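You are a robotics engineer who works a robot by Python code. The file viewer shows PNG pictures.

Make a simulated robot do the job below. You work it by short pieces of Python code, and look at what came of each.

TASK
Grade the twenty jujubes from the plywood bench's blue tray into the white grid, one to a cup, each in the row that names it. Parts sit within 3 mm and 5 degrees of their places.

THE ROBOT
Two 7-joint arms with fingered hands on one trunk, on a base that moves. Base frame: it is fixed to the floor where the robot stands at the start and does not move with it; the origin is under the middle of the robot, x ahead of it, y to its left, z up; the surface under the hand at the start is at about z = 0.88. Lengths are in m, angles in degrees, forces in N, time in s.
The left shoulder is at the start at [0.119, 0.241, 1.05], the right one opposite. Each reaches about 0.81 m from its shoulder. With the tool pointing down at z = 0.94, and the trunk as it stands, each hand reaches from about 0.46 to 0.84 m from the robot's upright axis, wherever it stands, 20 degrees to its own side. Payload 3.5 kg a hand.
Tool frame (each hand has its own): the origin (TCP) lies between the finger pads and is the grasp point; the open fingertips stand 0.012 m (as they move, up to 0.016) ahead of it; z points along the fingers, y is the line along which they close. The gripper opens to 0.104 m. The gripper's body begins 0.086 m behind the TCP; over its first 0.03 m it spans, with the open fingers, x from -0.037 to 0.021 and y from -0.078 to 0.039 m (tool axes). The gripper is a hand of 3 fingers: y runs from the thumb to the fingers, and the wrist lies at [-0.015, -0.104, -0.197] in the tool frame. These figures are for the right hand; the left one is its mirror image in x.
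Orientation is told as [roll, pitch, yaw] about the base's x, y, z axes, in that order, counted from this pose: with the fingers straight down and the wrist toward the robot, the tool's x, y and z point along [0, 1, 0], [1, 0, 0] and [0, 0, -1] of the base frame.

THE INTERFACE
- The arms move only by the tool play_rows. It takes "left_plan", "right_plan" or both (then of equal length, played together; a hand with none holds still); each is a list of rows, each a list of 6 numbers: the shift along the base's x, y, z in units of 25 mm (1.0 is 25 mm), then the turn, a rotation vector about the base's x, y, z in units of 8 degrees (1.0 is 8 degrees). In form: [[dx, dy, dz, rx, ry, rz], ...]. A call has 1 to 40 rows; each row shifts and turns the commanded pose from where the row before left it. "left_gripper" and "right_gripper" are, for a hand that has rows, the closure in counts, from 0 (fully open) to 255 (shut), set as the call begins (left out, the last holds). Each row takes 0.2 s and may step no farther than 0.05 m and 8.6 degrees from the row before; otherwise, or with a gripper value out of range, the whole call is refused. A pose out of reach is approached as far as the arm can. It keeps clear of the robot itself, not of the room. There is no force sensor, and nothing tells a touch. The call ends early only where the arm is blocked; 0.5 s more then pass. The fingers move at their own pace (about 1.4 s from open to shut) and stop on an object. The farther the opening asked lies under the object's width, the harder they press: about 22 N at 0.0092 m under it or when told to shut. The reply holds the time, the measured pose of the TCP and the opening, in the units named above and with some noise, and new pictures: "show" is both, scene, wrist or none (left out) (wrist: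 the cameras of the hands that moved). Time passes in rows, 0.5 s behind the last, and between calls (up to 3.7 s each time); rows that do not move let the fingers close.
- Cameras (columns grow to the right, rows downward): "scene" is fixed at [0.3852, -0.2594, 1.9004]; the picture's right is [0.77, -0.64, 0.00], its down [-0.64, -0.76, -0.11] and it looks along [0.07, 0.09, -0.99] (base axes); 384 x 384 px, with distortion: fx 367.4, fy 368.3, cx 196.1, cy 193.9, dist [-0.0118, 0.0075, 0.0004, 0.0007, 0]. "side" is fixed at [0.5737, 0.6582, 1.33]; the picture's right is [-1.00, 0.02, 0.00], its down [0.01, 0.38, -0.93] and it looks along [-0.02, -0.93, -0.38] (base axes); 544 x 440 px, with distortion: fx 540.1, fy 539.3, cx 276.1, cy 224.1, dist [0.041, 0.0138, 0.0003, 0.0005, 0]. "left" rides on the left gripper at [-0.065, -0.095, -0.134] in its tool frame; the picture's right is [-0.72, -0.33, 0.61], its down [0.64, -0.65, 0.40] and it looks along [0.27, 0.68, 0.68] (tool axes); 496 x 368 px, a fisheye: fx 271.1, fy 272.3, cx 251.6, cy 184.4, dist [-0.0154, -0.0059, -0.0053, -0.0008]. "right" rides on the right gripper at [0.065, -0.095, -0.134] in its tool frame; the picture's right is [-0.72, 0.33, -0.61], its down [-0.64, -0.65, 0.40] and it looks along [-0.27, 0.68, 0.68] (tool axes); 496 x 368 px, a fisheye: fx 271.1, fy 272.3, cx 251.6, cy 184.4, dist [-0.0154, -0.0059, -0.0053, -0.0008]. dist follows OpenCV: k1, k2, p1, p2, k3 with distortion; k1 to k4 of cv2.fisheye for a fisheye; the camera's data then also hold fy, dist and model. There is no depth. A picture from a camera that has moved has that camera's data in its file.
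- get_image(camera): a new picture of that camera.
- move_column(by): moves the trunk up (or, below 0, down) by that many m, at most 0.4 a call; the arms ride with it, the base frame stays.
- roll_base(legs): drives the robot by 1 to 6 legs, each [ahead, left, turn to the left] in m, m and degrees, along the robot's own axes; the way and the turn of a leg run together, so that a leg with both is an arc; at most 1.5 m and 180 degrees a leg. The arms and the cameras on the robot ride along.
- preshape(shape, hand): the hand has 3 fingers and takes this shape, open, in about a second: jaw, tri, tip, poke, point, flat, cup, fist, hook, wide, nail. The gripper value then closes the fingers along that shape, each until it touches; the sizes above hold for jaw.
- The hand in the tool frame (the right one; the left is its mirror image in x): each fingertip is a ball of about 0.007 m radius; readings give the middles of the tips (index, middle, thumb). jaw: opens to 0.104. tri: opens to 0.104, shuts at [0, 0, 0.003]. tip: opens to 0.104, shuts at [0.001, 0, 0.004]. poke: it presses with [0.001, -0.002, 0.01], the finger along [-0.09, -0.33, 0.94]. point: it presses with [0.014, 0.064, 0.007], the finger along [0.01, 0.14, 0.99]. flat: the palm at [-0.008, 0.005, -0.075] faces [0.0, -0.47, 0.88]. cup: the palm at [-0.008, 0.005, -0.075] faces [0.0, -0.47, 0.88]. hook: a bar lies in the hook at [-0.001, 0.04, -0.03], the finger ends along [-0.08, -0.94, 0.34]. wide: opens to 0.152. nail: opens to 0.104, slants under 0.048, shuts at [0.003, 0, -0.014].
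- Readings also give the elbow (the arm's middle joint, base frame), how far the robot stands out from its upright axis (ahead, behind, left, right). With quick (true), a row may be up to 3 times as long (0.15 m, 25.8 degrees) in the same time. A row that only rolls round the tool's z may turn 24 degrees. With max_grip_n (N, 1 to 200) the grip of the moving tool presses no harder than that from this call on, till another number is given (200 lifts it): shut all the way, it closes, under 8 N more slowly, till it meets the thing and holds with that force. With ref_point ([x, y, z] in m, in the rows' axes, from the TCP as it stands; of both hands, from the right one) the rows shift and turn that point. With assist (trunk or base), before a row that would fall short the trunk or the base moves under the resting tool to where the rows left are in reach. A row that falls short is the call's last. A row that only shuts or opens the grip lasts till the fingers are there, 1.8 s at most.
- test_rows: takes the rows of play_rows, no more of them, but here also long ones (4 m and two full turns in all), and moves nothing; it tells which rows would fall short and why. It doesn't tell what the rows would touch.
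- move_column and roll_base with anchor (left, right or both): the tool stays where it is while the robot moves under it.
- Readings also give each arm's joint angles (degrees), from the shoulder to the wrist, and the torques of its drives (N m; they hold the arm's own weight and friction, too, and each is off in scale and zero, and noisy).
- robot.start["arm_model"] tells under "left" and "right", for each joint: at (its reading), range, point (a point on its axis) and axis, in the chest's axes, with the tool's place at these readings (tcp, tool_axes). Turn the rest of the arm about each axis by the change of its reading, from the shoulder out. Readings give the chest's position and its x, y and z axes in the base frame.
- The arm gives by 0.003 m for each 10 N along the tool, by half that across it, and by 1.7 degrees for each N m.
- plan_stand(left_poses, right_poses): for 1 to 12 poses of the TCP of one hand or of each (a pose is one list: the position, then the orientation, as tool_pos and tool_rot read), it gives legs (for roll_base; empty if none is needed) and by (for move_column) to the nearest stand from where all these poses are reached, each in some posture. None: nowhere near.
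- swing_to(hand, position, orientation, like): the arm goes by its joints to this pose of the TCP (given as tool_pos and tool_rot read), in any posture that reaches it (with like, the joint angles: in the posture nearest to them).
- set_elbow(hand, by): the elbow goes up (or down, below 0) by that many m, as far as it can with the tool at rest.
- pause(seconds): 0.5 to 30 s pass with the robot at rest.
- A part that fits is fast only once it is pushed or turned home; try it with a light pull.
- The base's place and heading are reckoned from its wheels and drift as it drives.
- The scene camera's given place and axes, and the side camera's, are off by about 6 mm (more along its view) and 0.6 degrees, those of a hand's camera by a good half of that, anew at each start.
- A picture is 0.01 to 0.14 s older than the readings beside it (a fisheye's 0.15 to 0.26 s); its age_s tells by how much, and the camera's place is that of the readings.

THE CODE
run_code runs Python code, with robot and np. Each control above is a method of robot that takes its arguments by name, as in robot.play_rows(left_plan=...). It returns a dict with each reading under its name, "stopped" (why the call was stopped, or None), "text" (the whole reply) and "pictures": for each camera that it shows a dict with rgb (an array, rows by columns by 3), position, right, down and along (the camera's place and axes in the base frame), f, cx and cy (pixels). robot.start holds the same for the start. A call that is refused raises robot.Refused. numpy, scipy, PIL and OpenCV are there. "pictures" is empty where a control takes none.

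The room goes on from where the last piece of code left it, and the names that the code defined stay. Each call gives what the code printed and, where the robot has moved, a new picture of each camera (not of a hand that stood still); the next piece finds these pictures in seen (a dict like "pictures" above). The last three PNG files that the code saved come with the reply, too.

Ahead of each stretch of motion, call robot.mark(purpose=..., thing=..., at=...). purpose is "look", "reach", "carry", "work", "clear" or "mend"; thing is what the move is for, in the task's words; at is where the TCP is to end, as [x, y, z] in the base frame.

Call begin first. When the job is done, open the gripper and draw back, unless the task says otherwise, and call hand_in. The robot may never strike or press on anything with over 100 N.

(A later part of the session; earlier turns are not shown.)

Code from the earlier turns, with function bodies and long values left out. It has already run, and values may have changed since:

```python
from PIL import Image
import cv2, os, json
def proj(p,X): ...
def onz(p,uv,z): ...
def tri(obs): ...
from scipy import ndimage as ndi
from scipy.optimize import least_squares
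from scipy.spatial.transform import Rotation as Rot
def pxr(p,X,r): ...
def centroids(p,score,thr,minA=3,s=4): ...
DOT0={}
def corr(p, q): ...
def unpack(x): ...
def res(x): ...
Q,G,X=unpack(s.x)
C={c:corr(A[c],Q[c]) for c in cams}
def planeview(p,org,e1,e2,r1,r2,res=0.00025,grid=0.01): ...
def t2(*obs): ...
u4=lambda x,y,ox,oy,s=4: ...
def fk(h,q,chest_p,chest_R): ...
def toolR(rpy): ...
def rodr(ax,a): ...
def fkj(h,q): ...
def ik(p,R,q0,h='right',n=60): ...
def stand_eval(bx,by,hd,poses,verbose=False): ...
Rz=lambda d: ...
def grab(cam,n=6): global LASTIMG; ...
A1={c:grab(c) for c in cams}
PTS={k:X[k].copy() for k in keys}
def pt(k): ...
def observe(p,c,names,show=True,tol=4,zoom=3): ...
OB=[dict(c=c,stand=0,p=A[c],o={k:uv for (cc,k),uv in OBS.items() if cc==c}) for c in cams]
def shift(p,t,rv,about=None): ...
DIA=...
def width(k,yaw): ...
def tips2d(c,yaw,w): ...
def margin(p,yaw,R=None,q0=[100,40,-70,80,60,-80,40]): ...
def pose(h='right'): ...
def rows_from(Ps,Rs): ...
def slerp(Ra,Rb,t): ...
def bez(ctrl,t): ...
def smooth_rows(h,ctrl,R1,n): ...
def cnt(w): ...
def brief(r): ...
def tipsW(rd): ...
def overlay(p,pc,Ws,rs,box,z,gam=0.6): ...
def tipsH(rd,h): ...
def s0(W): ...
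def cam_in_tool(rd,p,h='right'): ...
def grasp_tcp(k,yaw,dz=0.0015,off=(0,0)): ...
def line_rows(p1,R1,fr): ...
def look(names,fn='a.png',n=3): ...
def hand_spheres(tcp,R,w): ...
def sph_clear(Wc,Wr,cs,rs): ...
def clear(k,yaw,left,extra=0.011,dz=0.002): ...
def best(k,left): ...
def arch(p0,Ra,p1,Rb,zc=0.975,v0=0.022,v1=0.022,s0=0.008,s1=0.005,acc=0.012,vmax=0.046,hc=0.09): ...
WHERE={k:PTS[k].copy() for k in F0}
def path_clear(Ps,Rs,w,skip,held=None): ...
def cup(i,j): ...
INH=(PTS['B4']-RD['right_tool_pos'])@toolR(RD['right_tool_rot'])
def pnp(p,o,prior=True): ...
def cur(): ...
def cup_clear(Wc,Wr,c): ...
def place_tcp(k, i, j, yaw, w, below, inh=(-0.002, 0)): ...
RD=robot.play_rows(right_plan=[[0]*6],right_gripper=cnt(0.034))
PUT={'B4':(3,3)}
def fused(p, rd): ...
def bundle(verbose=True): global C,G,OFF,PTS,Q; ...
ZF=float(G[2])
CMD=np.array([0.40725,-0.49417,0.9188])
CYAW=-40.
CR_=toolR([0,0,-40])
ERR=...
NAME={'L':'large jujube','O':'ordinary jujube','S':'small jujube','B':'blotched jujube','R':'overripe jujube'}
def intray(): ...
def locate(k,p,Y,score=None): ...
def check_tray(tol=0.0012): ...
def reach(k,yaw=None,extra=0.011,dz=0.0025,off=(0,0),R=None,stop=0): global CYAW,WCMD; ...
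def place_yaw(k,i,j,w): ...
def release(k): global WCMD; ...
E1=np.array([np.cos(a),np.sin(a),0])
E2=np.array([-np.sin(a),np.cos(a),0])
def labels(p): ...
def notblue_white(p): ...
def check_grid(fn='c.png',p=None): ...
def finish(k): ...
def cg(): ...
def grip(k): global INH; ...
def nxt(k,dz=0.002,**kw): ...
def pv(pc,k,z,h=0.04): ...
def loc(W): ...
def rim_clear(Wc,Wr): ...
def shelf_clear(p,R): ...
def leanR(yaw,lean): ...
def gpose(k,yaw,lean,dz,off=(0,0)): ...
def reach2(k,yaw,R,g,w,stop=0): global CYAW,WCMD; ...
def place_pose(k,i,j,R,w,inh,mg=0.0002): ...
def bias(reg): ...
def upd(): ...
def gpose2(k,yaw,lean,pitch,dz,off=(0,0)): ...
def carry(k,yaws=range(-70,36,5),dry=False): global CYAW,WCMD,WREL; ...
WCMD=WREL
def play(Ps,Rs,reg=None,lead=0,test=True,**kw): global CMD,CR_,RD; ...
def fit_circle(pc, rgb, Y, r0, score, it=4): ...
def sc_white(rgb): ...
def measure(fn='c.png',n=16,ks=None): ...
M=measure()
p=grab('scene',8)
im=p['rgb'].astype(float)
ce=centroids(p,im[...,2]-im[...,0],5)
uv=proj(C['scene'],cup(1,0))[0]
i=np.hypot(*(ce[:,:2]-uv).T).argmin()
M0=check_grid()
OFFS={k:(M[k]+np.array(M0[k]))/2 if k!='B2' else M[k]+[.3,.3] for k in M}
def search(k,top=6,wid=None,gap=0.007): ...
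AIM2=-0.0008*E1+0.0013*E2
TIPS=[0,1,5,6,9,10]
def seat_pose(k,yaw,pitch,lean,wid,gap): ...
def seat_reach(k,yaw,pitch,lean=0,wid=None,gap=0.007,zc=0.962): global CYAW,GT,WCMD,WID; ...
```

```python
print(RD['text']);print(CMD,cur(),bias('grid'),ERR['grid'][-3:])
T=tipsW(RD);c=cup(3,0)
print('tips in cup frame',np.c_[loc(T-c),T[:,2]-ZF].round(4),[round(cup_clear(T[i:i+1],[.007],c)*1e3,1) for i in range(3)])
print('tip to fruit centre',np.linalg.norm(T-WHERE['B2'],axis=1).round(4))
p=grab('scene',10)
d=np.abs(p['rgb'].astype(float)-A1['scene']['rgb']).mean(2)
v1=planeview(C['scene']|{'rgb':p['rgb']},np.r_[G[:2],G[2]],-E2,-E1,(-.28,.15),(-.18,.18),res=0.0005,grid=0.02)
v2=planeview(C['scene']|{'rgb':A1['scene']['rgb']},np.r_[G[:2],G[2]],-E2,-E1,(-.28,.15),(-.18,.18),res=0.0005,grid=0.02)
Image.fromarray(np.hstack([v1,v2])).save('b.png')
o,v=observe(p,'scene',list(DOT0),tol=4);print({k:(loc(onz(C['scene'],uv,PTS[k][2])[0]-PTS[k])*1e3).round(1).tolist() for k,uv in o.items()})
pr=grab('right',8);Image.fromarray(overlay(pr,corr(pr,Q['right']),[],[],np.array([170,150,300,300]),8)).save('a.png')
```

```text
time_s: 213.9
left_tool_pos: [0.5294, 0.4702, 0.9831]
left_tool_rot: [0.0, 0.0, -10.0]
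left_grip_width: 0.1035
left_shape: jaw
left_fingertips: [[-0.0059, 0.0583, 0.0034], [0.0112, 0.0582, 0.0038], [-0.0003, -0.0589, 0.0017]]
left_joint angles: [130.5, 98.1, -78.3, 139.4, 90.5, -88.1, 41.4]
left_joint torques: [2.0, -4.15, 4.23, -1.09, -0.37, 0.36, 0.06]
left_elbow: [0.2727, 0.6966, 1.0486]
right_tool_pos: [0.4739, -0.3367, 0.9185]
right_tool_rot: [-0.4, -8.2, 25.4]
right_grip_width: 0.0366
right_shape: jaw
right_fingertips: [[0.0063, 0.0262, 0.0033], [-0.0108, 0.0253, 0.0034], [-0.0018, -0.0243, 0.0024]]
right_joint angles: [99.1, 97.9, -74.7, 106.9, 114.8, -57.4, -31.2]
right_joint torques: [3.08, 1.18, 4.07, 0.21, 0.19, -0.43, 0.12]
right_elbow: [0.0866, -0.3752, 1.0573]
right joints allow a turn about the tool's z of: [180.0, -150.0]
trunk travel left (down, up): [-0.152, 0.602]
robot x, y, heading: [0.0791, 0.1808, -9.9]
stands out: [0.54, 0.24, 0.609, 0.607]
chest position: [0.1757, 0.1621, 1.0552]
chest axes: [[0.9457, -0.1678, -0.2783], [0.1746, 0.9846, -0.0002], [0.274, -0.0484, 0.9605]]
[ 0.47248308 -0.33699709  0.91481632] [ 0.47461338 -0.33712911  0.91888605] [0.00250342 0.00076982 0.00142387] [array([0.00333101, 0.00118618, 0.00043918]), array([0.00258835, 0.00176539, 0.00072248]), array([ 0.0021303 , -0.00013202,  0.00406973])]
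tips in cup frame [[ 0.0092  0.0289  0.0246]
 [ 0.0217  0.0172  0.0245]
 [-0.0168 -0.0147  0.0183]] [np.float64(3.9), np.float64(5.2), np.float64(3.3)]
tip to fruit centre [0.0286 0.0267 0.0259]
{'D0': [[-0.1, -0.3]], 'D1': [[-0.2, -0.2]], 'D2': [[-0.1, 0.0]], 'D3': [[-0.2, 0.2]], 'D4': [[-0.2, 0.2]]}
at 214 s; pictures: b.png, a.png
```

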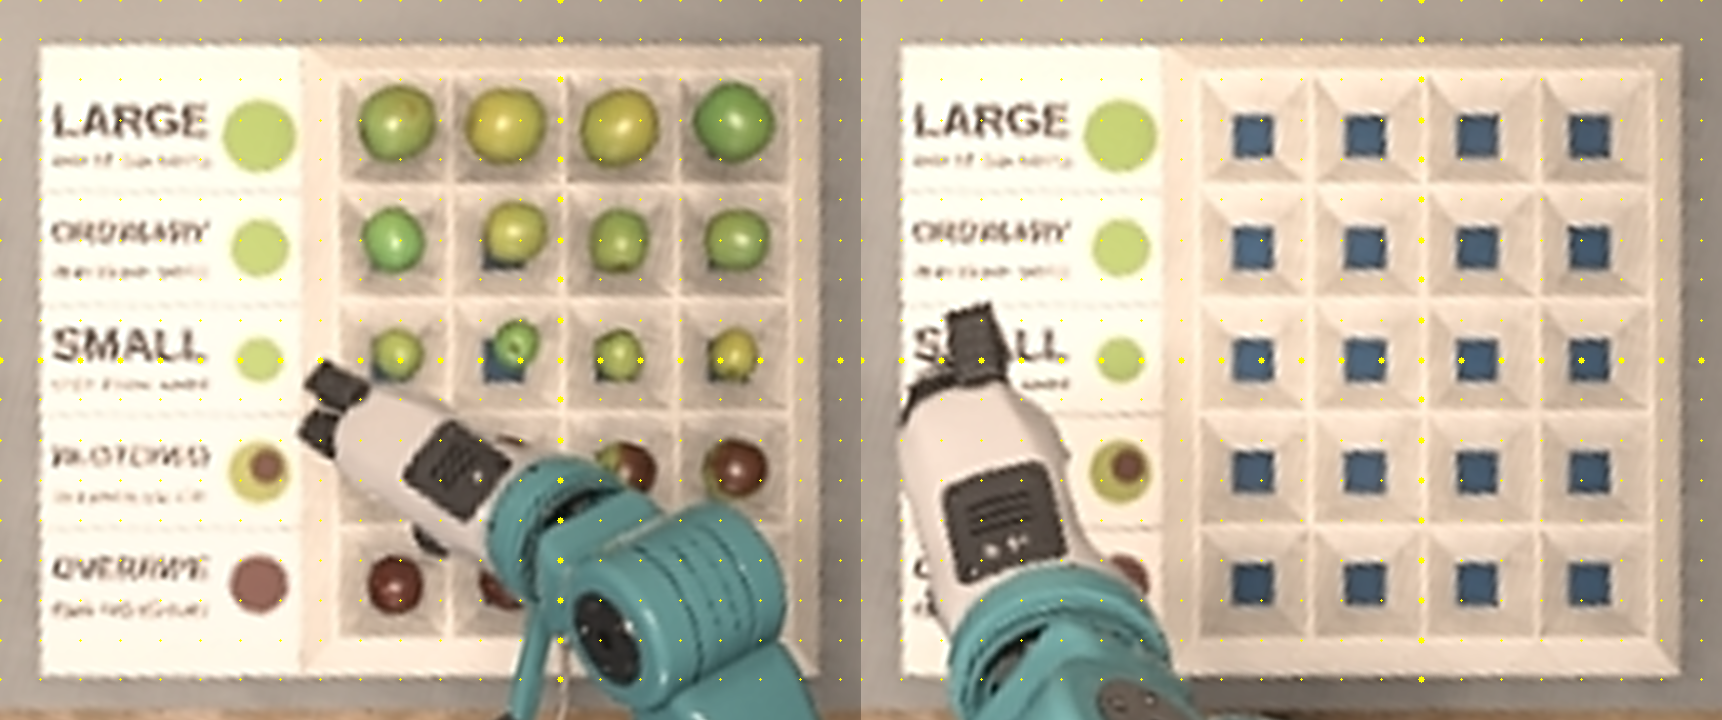

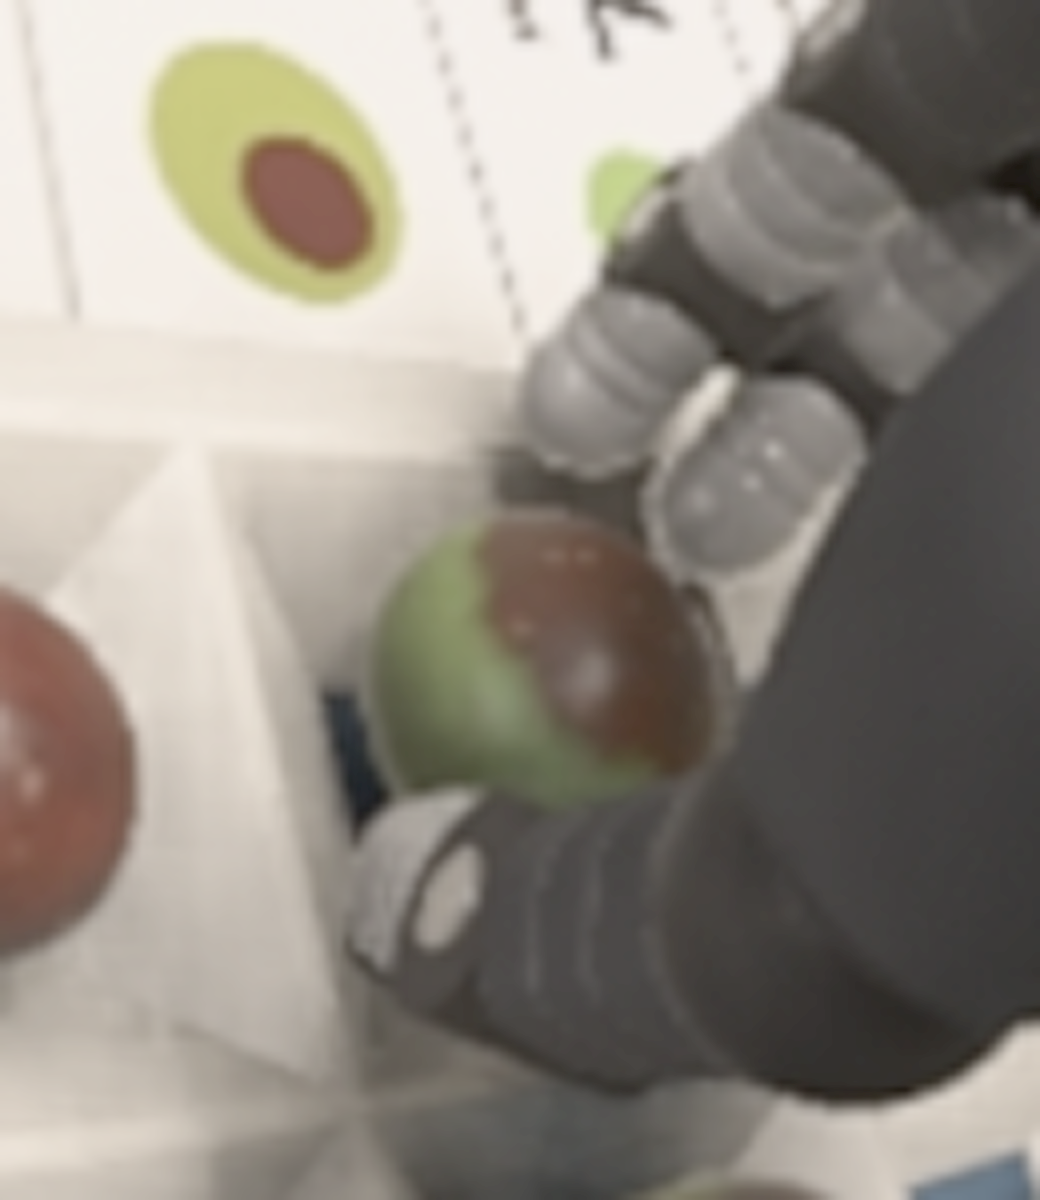

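```python
def sc_hand(rgb):
    im=rgb.astype(float);R_,G_,B=im[...,0],im[...,1],im[...,2]
    return np.clip((np.maximum(R_,G_)-B)/(np.maximum(R_,G_)+10),0.1,0.4)
def hand_pose(pr,names,show='b.png'):
    pc=corr(fused(pr,RD),Q['right']);sc=sc_hand(pr['rgb']);Y=[];U=[];v=cv2.resize(pr['rgb'],None,fx=3,fy=3,interpolation=cv2.INTER_CUBIC)
    o,_=observe(pr,'right',list(DOT0),tol=7)
    for k,uv in o.items(): Y.append(PTS[k]);U.append(uv)
    for k in names:
        uv,q,pts=fit_circle(pc,pr['rgb'],WHERE[k],DIA[k]/2e3*1.1,sc);Y.append(WHERE[k]);U.append(uv)
        for t in pts: cv2.circle(v,tuple(map(int,(t+.5)*3)),1,(255,0,255),-1)
    Y=np.array(Y);U=np.array(U)
    s=least_squares(lambda q:np.r_[((proj(shift(pc,q[:3],q[3:]),Y)-U)/1.0).ravel(),q/([.0015]*3+[.002]*3)],np.zeros(6),loss='soft_l1',x_scale=.001)
    pc=shift(pc,s.x[:3],s.x[3:]);print('pose corr',(s.x[:3]*1e3).round(1),'res',(proj(pc,Y)-U).round(1).tolist())
    for i in np.arange(-.5,5):
        for j in np.arange(-.5,4):
            W=cup(i,j)+[0,0,.0137]
            if (W-pc['position'])@pc['along']>0.02: cv2.drawMarker(v,tuple(map(int,(proj(pc,W)[0]+.5)*3)),(255,0,0),0,12,1)
    Image.fromarray(v).save(show);return pc
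pc=hand_pose(pr,['R3','B3','S4','O2','S1'])
uv=u4(547,685,170,150,8)
Y=onz(pc,uv,WHERE['B2'][2])[0];print('B2 now',loc(Y-cup(3,0))*1e3,'before',OFFS['B2'])
```

```text
pose corr [ 1.1  0.4 -1.9] res [[1.1, -0.2], [0.8, -0.3], [-0.3, 0.4], [-0.3, 0.7], [-0.6, 0.3], [0.0, -0.2], [-0.5, -5.6]]
B2 now [[2.23880819 5.06358695]] before [1.26087717 3.46455597]
at 214 s; pictures: b.png
```

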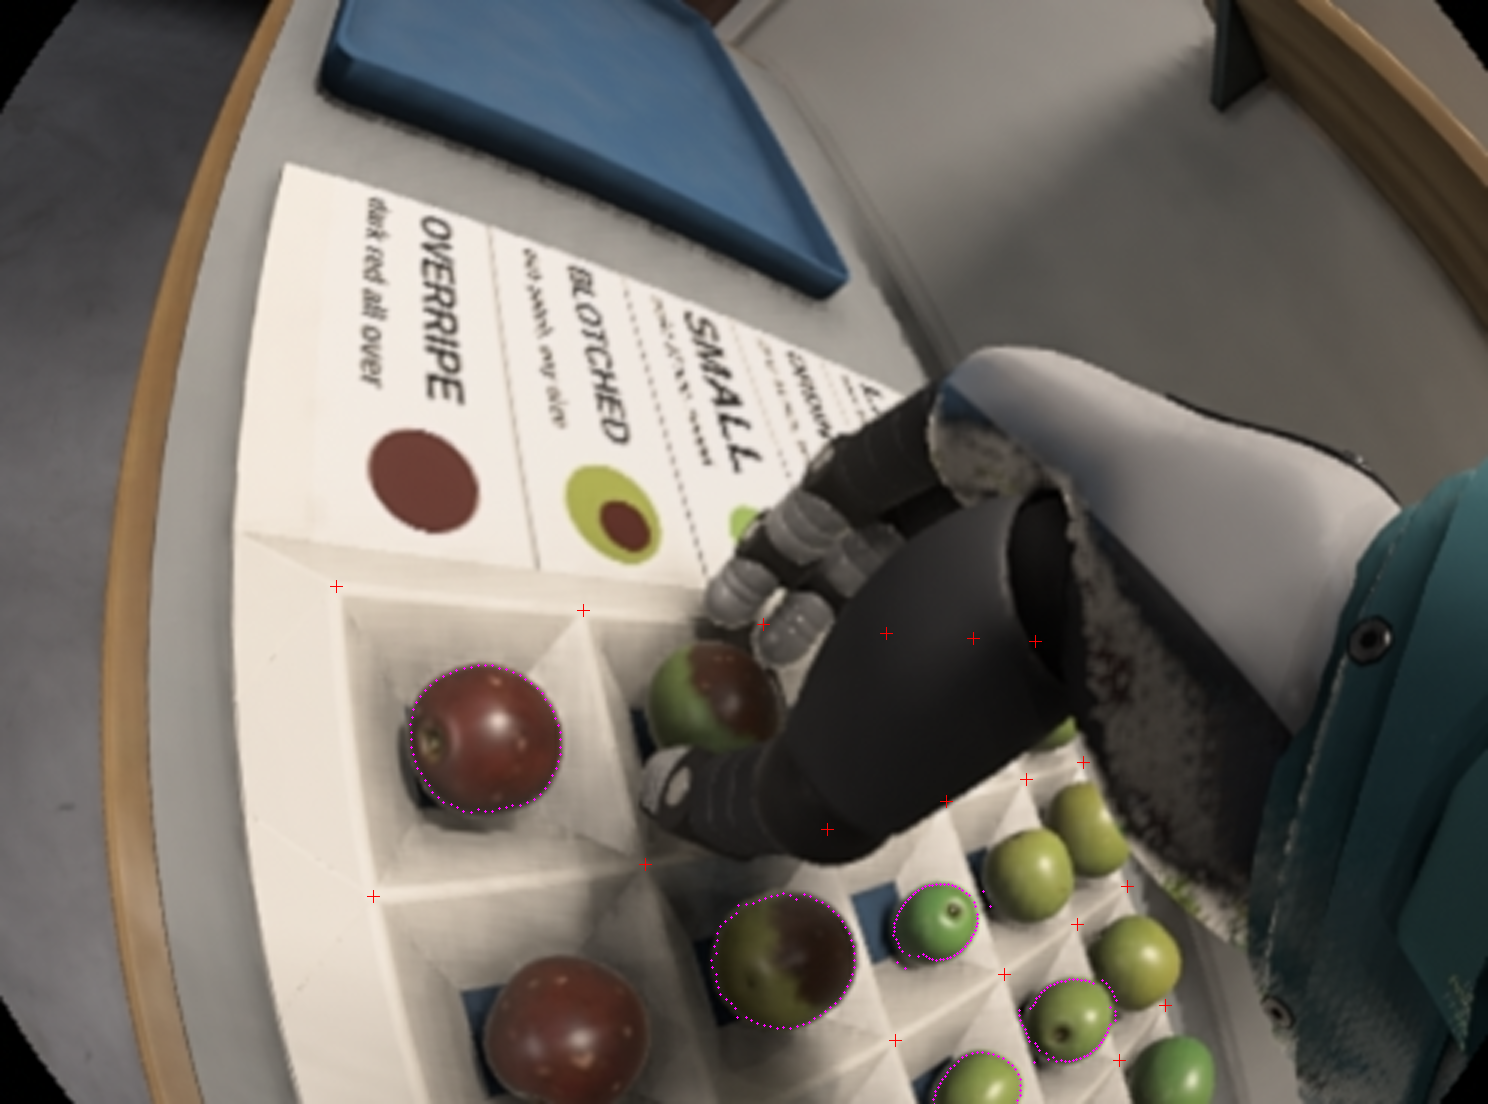

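```python
ERR['grid'].pop()
def play(Ps,Rs,reg=None,lead=0,test=True,tol=.005,**kw):
    global RD,CMD,CR_
    rows=[[0.]*6]*lead+(rows_from(Ps,Rs) if len(Ps)>1 else [])
    if test and len(Ps)>1:
        t=robot.test_rows(right_plan=rows)
        assert 'every row is in reach' in t['text'],t['text']
    RD=robot.play_rows(right_plan=rows,**kw);CMD=np.array(Ps[-1]);CR_=Rs[-1]
    e=cur()-CMD
    if RD['stopped'] or np.linalg.norm(e-bias('grid'))>tol: brief(RD);print(RD['text']);raise RuntimeError('off %s'%e)
    return e
def state(k):
    c=cup(*PUT[k]);R=toolR(RD['right_tool_rot']);T=cur()+np.array(RD['right_fingertips'])@R.T
    F=cur()+R@np.array([-.0025,0.0,.0037])
    print(' w',RD['right_grip_width'],'dev',((cur()-CMD-bias('grid'))*1e3).round(1),'tq',RD['right_joint torques'],'\n tips',(np.c_[loc(T-c),T[:,2]-ZF]*1e3).round(1).tolist(),'tool tips',RD['right_fingertips'],'grip centre',(np.r_[loc(F-c)[0],F[2]-ZF]*1e3).round(1))
play([CMD,CMD+[0,0,.0015],CMD+[0,0,.0015],CMD+[0,0,.0015],CMD+[0,0,.0015]],[CR_]*5,right_gripper=255,max_grip_n=5)
state('B2');pr,ps=look([WHERE['B2']],n=6)
pc=hand_pose(pr,['R3','B3','S4','O2'])
```

```text
w 0.0247 dev [-1.5 -0.2  0.1] tq [4.68, 1.74, 5.58, -0.27, 0.19, 0.25, 0.04] 
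 tips [[3.5, 22.6, 21.4], [17.3, 13.7, 21.5], [-16.0, -10.2, 17.5]] tool tips [[0.0062, 0.0176, 0.0039], [-0.0101, 0.0197, 0.0041], [0.0, -0.0202, 0.0025]] grip centre [-1.1  3.6 19.1]
pose corr [ 0.5 -0.  -0.7] res [[0.9, -0.3], [0.8, -0.3], [-0.3, 0.2], [-0.1, 0.5], [-1.4, 0.2], [-0.3, -0.5]]
at 215 s; pictures: scene, right, side, a.png, b.png
```

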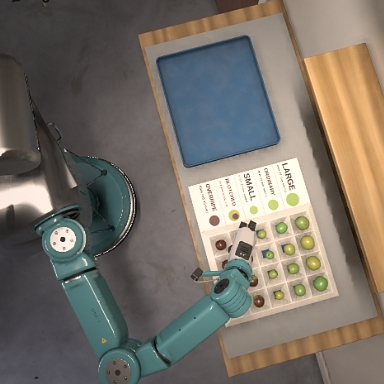

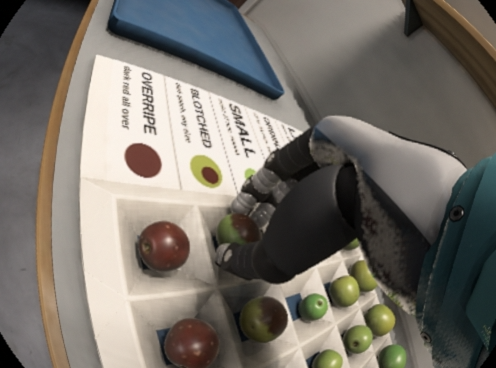

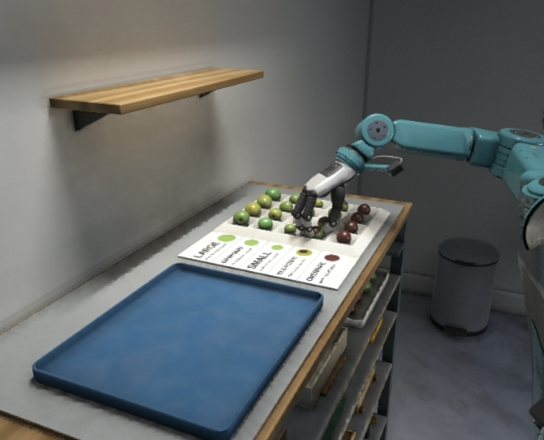

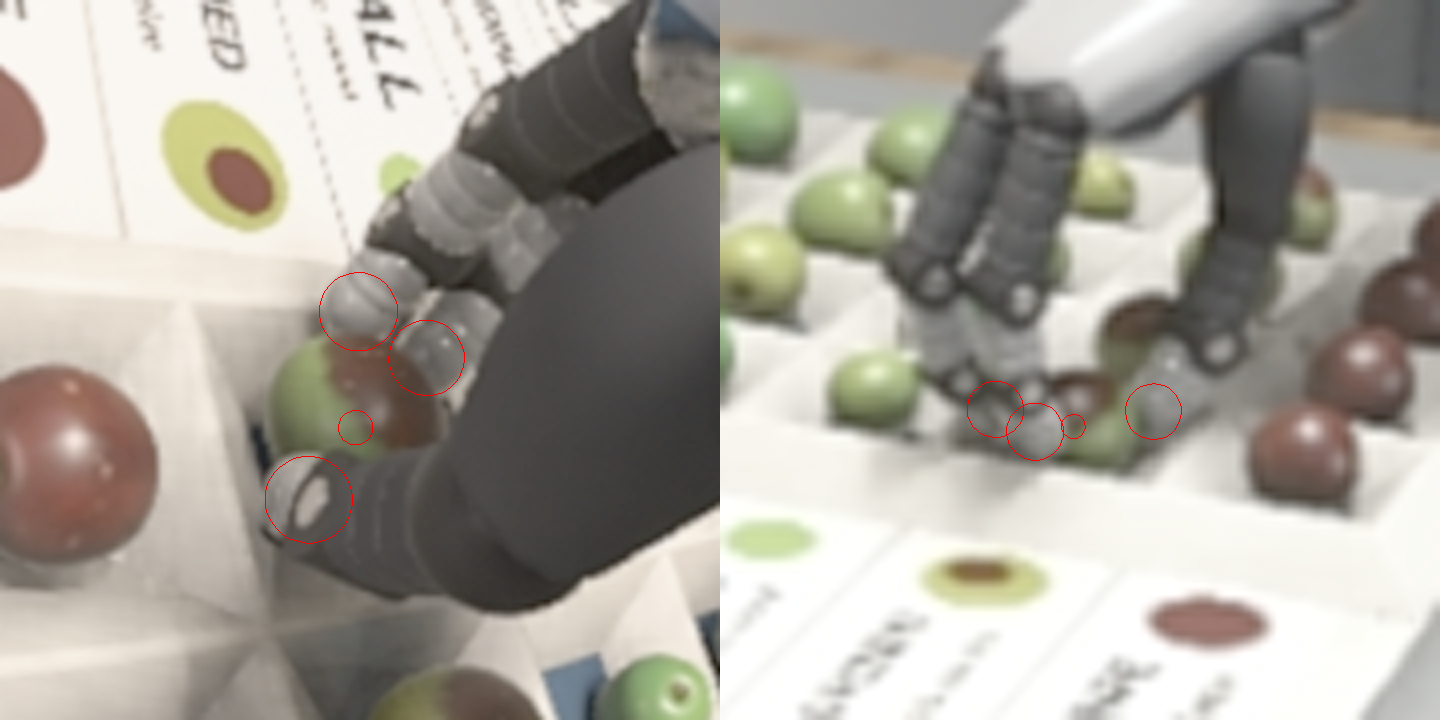

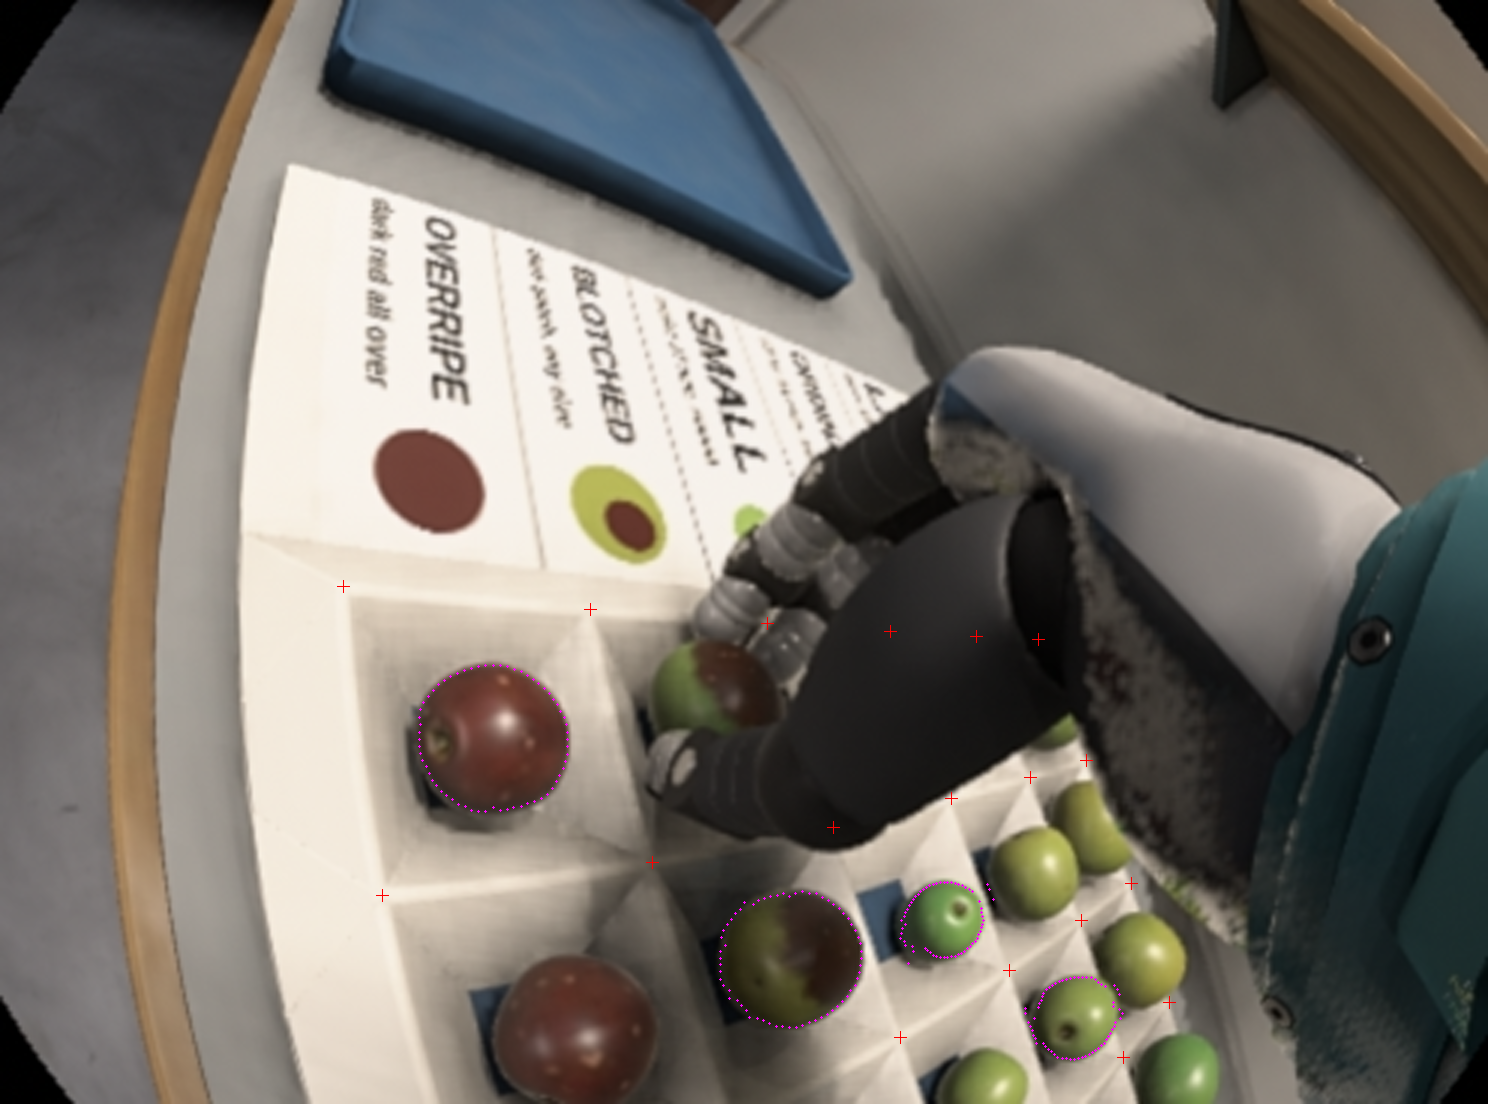

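```python
def seat_shift(k,d,dzend=0.0008):
    D=(d[0]*E1+d[1]*E2)/1e3;e=CMD+D+[0,0,dzend]
    robot.mark(purpose='mend',thing=NAME[k[0]]+' to the middle of its cup',at=(e+bias('grid')).round(4).tolist())
    play([CMD,CMD+D*.5+[0,0,.002],e],[CR_]*3);state(k)
def seat_release(k,w):
    global WCMD
    up=CMD+[0,0,0.024]
    robot.mark(purpose='clear',thing=NAME[k[0]],at=up.round(4).tolist())
    play([CMD,CMD+[0,0,.008],up],[CR_]*3,lead=1,right_gripper=cnt(w));WCMD=w
    WHERE[k]=cup(*PUT[k])+[0,0,DIA[k]/2e3+.0003]
Y=onz(pc,u4(357,420,150,130),WHERE['B2'][2])[0];print(loc(Y-cup(3,0))*1e3)
seat_shift('B2',(-0.3,-3.8))
seat_release('B2',0.031)
pr=grab('right',6);pc=hand_pose(pr,['R3','R4','B3','S4','O2']);look([WHERE['B2']])
```

```text
[[1.34254818 5.10280519]]
 w 0.0231 dev [-0.1 -0.2  0.2] tq [4.89, 1.61, 6.16, -0.34, 0.35, 0.62, 0.01] 
 tips [[4.4, 19.3, 22.2], [18.3, 10.4, 22.3], [-13.5, -13.9, 17.9]] tool tips [[0.0062, 0.0176, 0.0039], [-0.0101, 0.0197, 0.0041], [-0.0014, -0.0196, 0.0031]] grip centre [-0.2  0.3 20. ]
pose corr [ 0.1 -1.  -2.2] res [[0.8, -0.1], [0.5, -0.1], [-0.1, 0.5], [0.1, -0.2], [-0.2, 0.3], [-1.1, 0.2], [-0.3, -0.3]]
at 218 s; pictures: scene, right, side, b.png, a.png
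```

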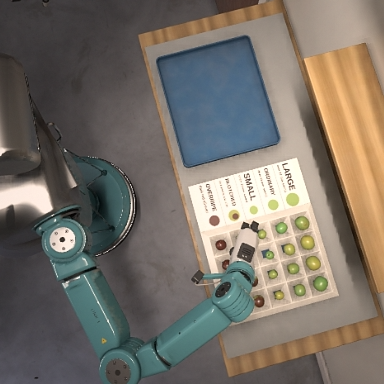

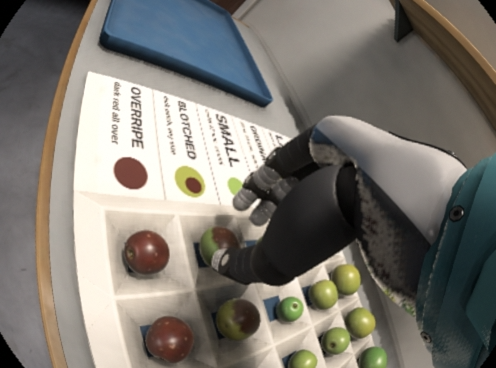

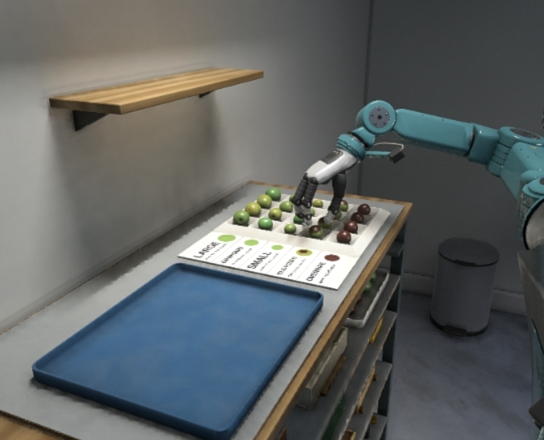

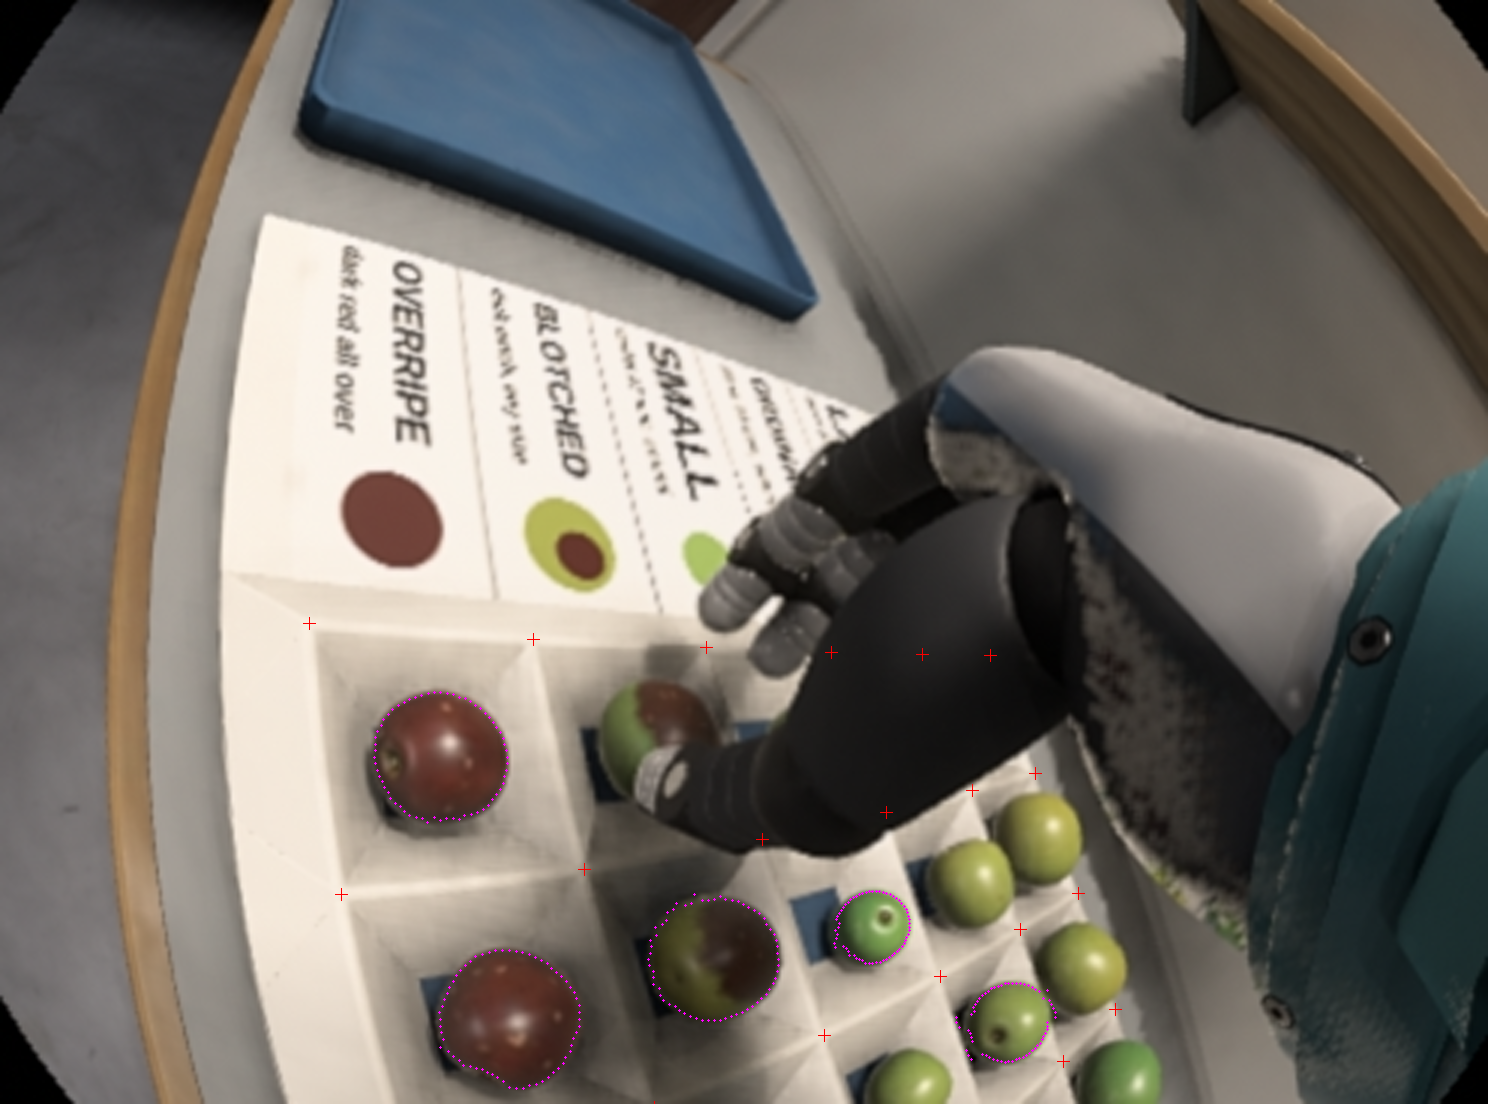

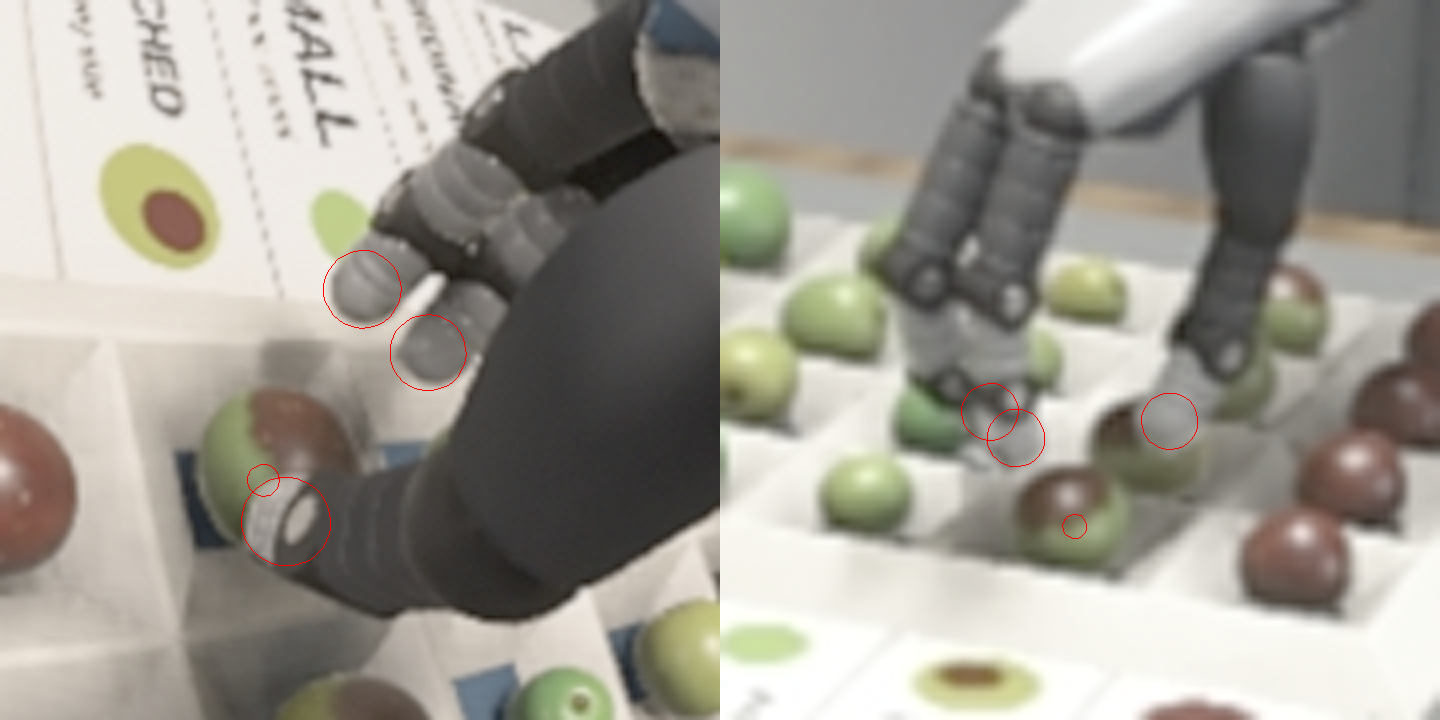

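```python
def side_uv(x,y):
    u=proj(C['side'],RD['right_tool_pos'])[0].astype(int);return np.array(u4(x-720,y,u[0]-45,u[1]-50,8))
Y=tri([(pc,u4(660,741,0,0,3)),(C['side'],side_uv(1072,521))]);print('B2',loc(Y-cup(3,0))*1e3,(Y[2]-ZF)*1e3, loc(onz(pc,u4(660,741,0,0,3),ZF+.0152)[0]-cup(3,0))*1e3)
Y=tri([(pc,u4(441,757,0,0,3)),(C['side'],side_uv(1295,560))]);print('R3',loc(Y-cup(4,0))*1e3,(Y[2]-ZF)*1e3,OFFS['R3'])
_hs=hand_spheres
def hand_spheres(tcp,R,w):
    Wc,Wr=_hs(tcp,R,w);h=w/2+.0062
    ex=np.array([[0,-h-.0050,.003+.0055],[.0063,h+.0025,.0037+.0045],[-.0113,h+.0025,.0037+.0045]])
    return np.vstack([Wc,tcp+ex@R.T]),np.r_[Wr,.003,.0025,.0025]
TIPS=[0,1,5,6,9,10,13,14,15]
R=leanR(25,0)@Rot.from_euler('x',-8.2,degrees=True).as_matrix();Wc,Wr=hand_spheres(np.array([0.47461,-0.33713,0.9189]),R,.0366)
print('model at the touch:',[round(cup_clear(Wc[i:i+1],Wr[i:i+1],cup(3,0))*1e3,1) for i in TIPS])
def search(k,top=6,wid=None,gap=0.006,yaws=range(-90,61,10)):
    c=cup(*PUT[k]);F=WHERE[k];res=[];wid=wid or DIA[k]/1e3*1.06
    nb=[n for n in PUT if n!=k];cs=[WHERE[n] for n in nb];rs=[DIA[n]/2e3*1.1 for n in nb]
    for yaw in yaws:
        for pitch in (-12,-8,-4,0,4,8):
            for lean in (-8,0,8):
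                R=leanR(yaw,lean)@Rot.from_euler('x',pitch,degrees=True).as_matrix()
                for h in np.arange(0,.014,.0005):
                    g=F+R@np.array([.0025,0,-.0037-h]);Wc,Wr=hand_spheres(g,R,wid+gap)
                    if cup_clear(Wc[TIPS],Wr[TIPS],c)>=0: break
                g2=np.r_[c[:2],F[2]]+R@np.array([.0025,0,-.0037-h]);W2,_=hand_spheres(g2,R,wid+.001)
                rel=cup_clear(W2[TIPS],Wr[TIPS],c)
                cl=min(sph_clear(Wc,Wr,cs,rs),sph_clear(W2,Wr,cs,rs))
                res.append([h*1e3+max(0,-rel)*1e3+abs(pitch)*.03+abs(lean)*.06+10*np.exp(-cl/.002),yaw,pitch,lean,h*1e3,rel*1e3,cl*1e3,g,R])
    res.sort(key=lambda t:t[0]);out=[]
    for t in res:
        mg=min(margin(t[7]+[0,0,z],0,t[8])[0] for z in (0,.05));sc=shelf_clear(t[7]+[0,0,.06],t[8])
        if mg>5 and sc>.03:
            out.append(t);print(k,np.round(t[:7],1),'ik',round(mg))
            if len(out)>=top: break
    return out
SR={k:search(k) for k in ('R1','R2','S4','O1')}
```

```text
B2 [[0.7575574  0.38689039]] 15.874847246649338 [[1.69519239 0.65399901]]
R3 [[-1.23968896 -1.18581741]] 14.684198643083235 [-1.10349344 -1.04204321]
model at the touch: [np.float64(2.5), np.float64(5.1), np.float64(3.6), np.float64(15.1), np.float64(4.9), np.float64(15.3), np.float64(0.2), np.float64(4.1), np.float64(4.7)]
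R1 [  5.8 -60.   -4.    8.    5.    0.9   7.8] ik 14
R1 [ 6.1 30.  -4.   0.   6.   1.3 11.8] ik 35
R1 [ 6.2 20.  -4.   0.   6.   0.9 10.3] ik 36
R1 [  6.4 -60.   -4.    0.    6.    1.3   7.2] ik 14
R1 [ 6.7 20.  -8.   0.   6.  -0.4 10.8] ik 34
R1 [  6.8 -50.   -4.    8.    5.5  -0.4   7.1] ik 16
R2 [ 5.7 20.  -4.  -8.   5.   0.   9.9] ik 34
R2 [  5.7 -60.   -4.    8.    5.    0.9   8.5] ik 23
R2 [  5.9 -60.   -8.    8.    4.5  -0.6   9.1] ik 20
R2 [  6.1 -60.   -8.    0.    5.   -0.7   8.2] ik 19
R2 [  6.2 -70.   -4.    0.    6.    0.9   9.9] ik 22
R2 [ 6.2 20.  -4.   0.   6.   0.9  9.1] ik 34
S4 [  7.3 -60.   -8.    0.    7.    0.4  12.7] ik 19
S4 [  7.3 -70.   -8.    0.    7.   -0.1  14.2] ik 12
S4 [  7.8 -60.  -12.    0.    6.   -1.4  13.1] ik 20
S4 [  7.8 -60.  -12.    8.    6.   -1.   12.3] ik 25
S4 [  8.1 -80.   -4.    0.    8.    0.5  14. ] ik 8
S4 [  8.1 -50.   -4.    8.    7.5   0.7  11.5] ik 33
O1 [  5.4 -70.   -4.    0.    5.    0.4   7.3] ik 17
O1 [  6.2 -60.   -8.    8.    4.5  -0.5   6. ] ik 29
O1 [  6.4 -70.   -8.    0.    5.   -0.9   7.6] ik 17
O1 [  6.6 -60.   -8.    0.    4.5  -1.    4.9] ik 23
O1 [  6.6 -80.   -4.    0.    5.5  -0.8   7.8] ik 14
O1 [  6.6 -60.   -4.    0.    5.5   1.1   4.6] ik 22
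at 218 s; pictures: none, as the robot has not moved
```

```python
def seat_grip(k):
    play([CMD],[CR_],lead=1,right_gripper=255,max_grip_n=5);state(k)
    R=toolR(RD['right_tool_rot']);F=cur()+R@np.array([-.0025,0.0,.0037+HH])-AIM2
    return loc(F-cup(*PUT[k]))[0]*1e3
def seat_reach(k,yaw,pitch,lean=0,wid=None,gap=0.006,zc=0.962,up=0.0):
    global WCMD,CYAW,WID,HH
    WID=wid or DIA[k]/1e3*1.06
    w=WID+gap
    if abs(w-WCMD)<0.0031: w=WCMD if WCMD>w-0.0015 else WCMD+0.0032
    g,R,HH=seat_pose(k,yaw,pitch,lean,WID,w-WID);g=g+[0,0,up]
    Ps,Rs=arch(CMD,CR_,g+AIM2-bias('grid'),R,zc=zc,v0=0.0,v1=0.02,s1=0.004)
    cl=path_clear(Ps,Rs,w,[k]);sc=min(shelf_clear(p,r_) for p,r_ in zip(Ps,Rs))
    print(k,'h %.1f w %.1f rows %d clear %.1f shelf %.0f'%(HH*1e3,w*1e3,len(Ps)-1,cl*1e3,sc*1e3),end=' ')
    assert cl>0.003 and sc>0.025
    robot.mark(purpose='mend',thing=NAME[k[0]]+' that rolled off the middle of its cup',at=g.round(4).tolist())
    e=play(Ps,Rs,right_gripper=cnt(w));WCMD=w;CYAW=yaw
    print('err',((cur()-g-AIM2)*1e3).round(1));state(k)
    if abs(e[2]-bias('grid')[2])<.0015: ERR['grid'].append(e)
    return look([WHERE[k]])
def seat_pose(k,yaw,pitch,lean,wid,gap):
    c=cup(*PUT[k]);F=WHERE[k];R=leanR(yaw,lean)@Rot.from_euler('x',pitch,degrees=True).as_matrix()
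    for h in np.arange(0,.014,.00025):
        g=F+R@np.array([.0025,0,-.0037-h]);Wc,Wr=hand_spheres(g,R,wid+gap)
        if cup_clear(Wc[TIPS],Wr[TIPS],c)>=0: break
    return g,R,h
seat_reach('R1',25,-4,gap=0.0072)
```

```text
R1 h 5.8 w 34.2 rows 8 clear 12.4 shelf 210 err [0.3 0.9 0.9]
 w 0.0322 dev [0.3 0.9 0.9] tq [0.95, 1.26, 4.66, 0.22, 0.17, 0.15, -0.03] 
 tips [[10.4, 26.7, 21.5], [23.8, 16.5, 21.5], [-15.8, -14.4, 18.2]] tool tips [[0.0061, 0.0233, 0.0035], [-0.0107, 0.0241, 0.0037], [-0.0003, -0.0252, 0.0033]] grip centre [ 2.   3.4 19.7]
at 220 s; pictures: scene, right, side, a.png
```

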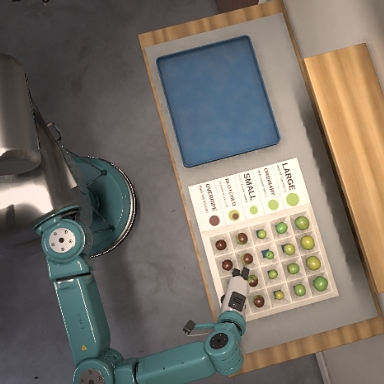

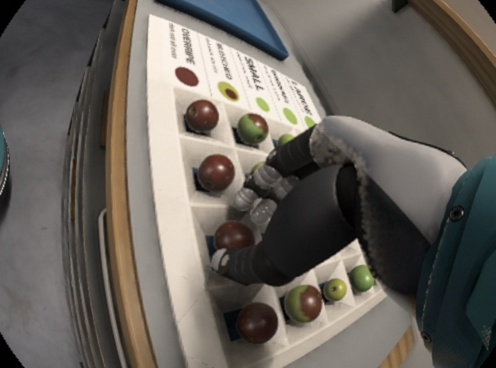

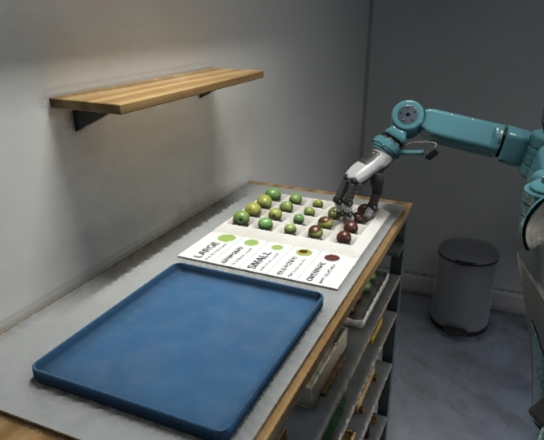

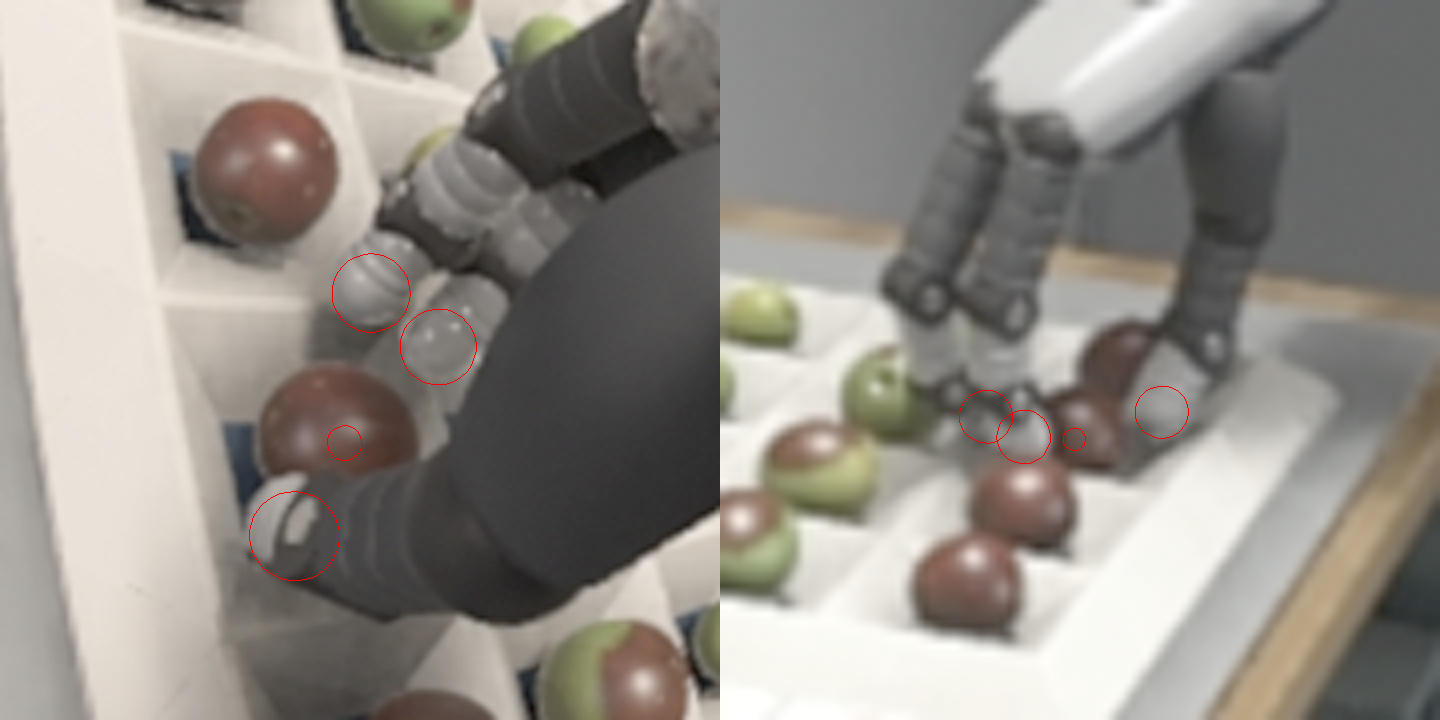

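```python
d=seat_grip('R1');print('hand says',d,'scene said',OFFS['R1'])
pr=grab('right',6);pc=hand_pose(pr,['R3','R4','B2','B4','S2'])
look([WHERE['R1']])
```

```text
w 0.0184 dev [-0.3  1.1 -0.4] tq [1.89, 0.42, 5.97, 0.05, 0.28, 0.47, 0.06] 
 tips [[2.6, 18.9, 17.8], [19.6, 12.5, 19.1], [-13.8, -9.2, 18.2]] tool tips [[0.0063, 0.0124, 0.0053], [-0.0109, 0.0185, 0.0044], [0.0008, -0.0196, 0.0028]] grip centre [ 1.3  3.7 18.6]
hand says [2.33999329 2.69589216] scene said [3.14513816 1.50056978]
pose corr [ 0.5 -0.8 -0.8] res [[0.8, -0.2], [0.8, -0.2], [0.9, -0.3], [0.8, -0.4], [0.0, 0.5], [0.2, 0.1], [-1.3, 0.2], [-0.8, 0.1], [-1.1, 0.0]]
at 221 s; pictures: scene, right, side, b.png, a.png
```

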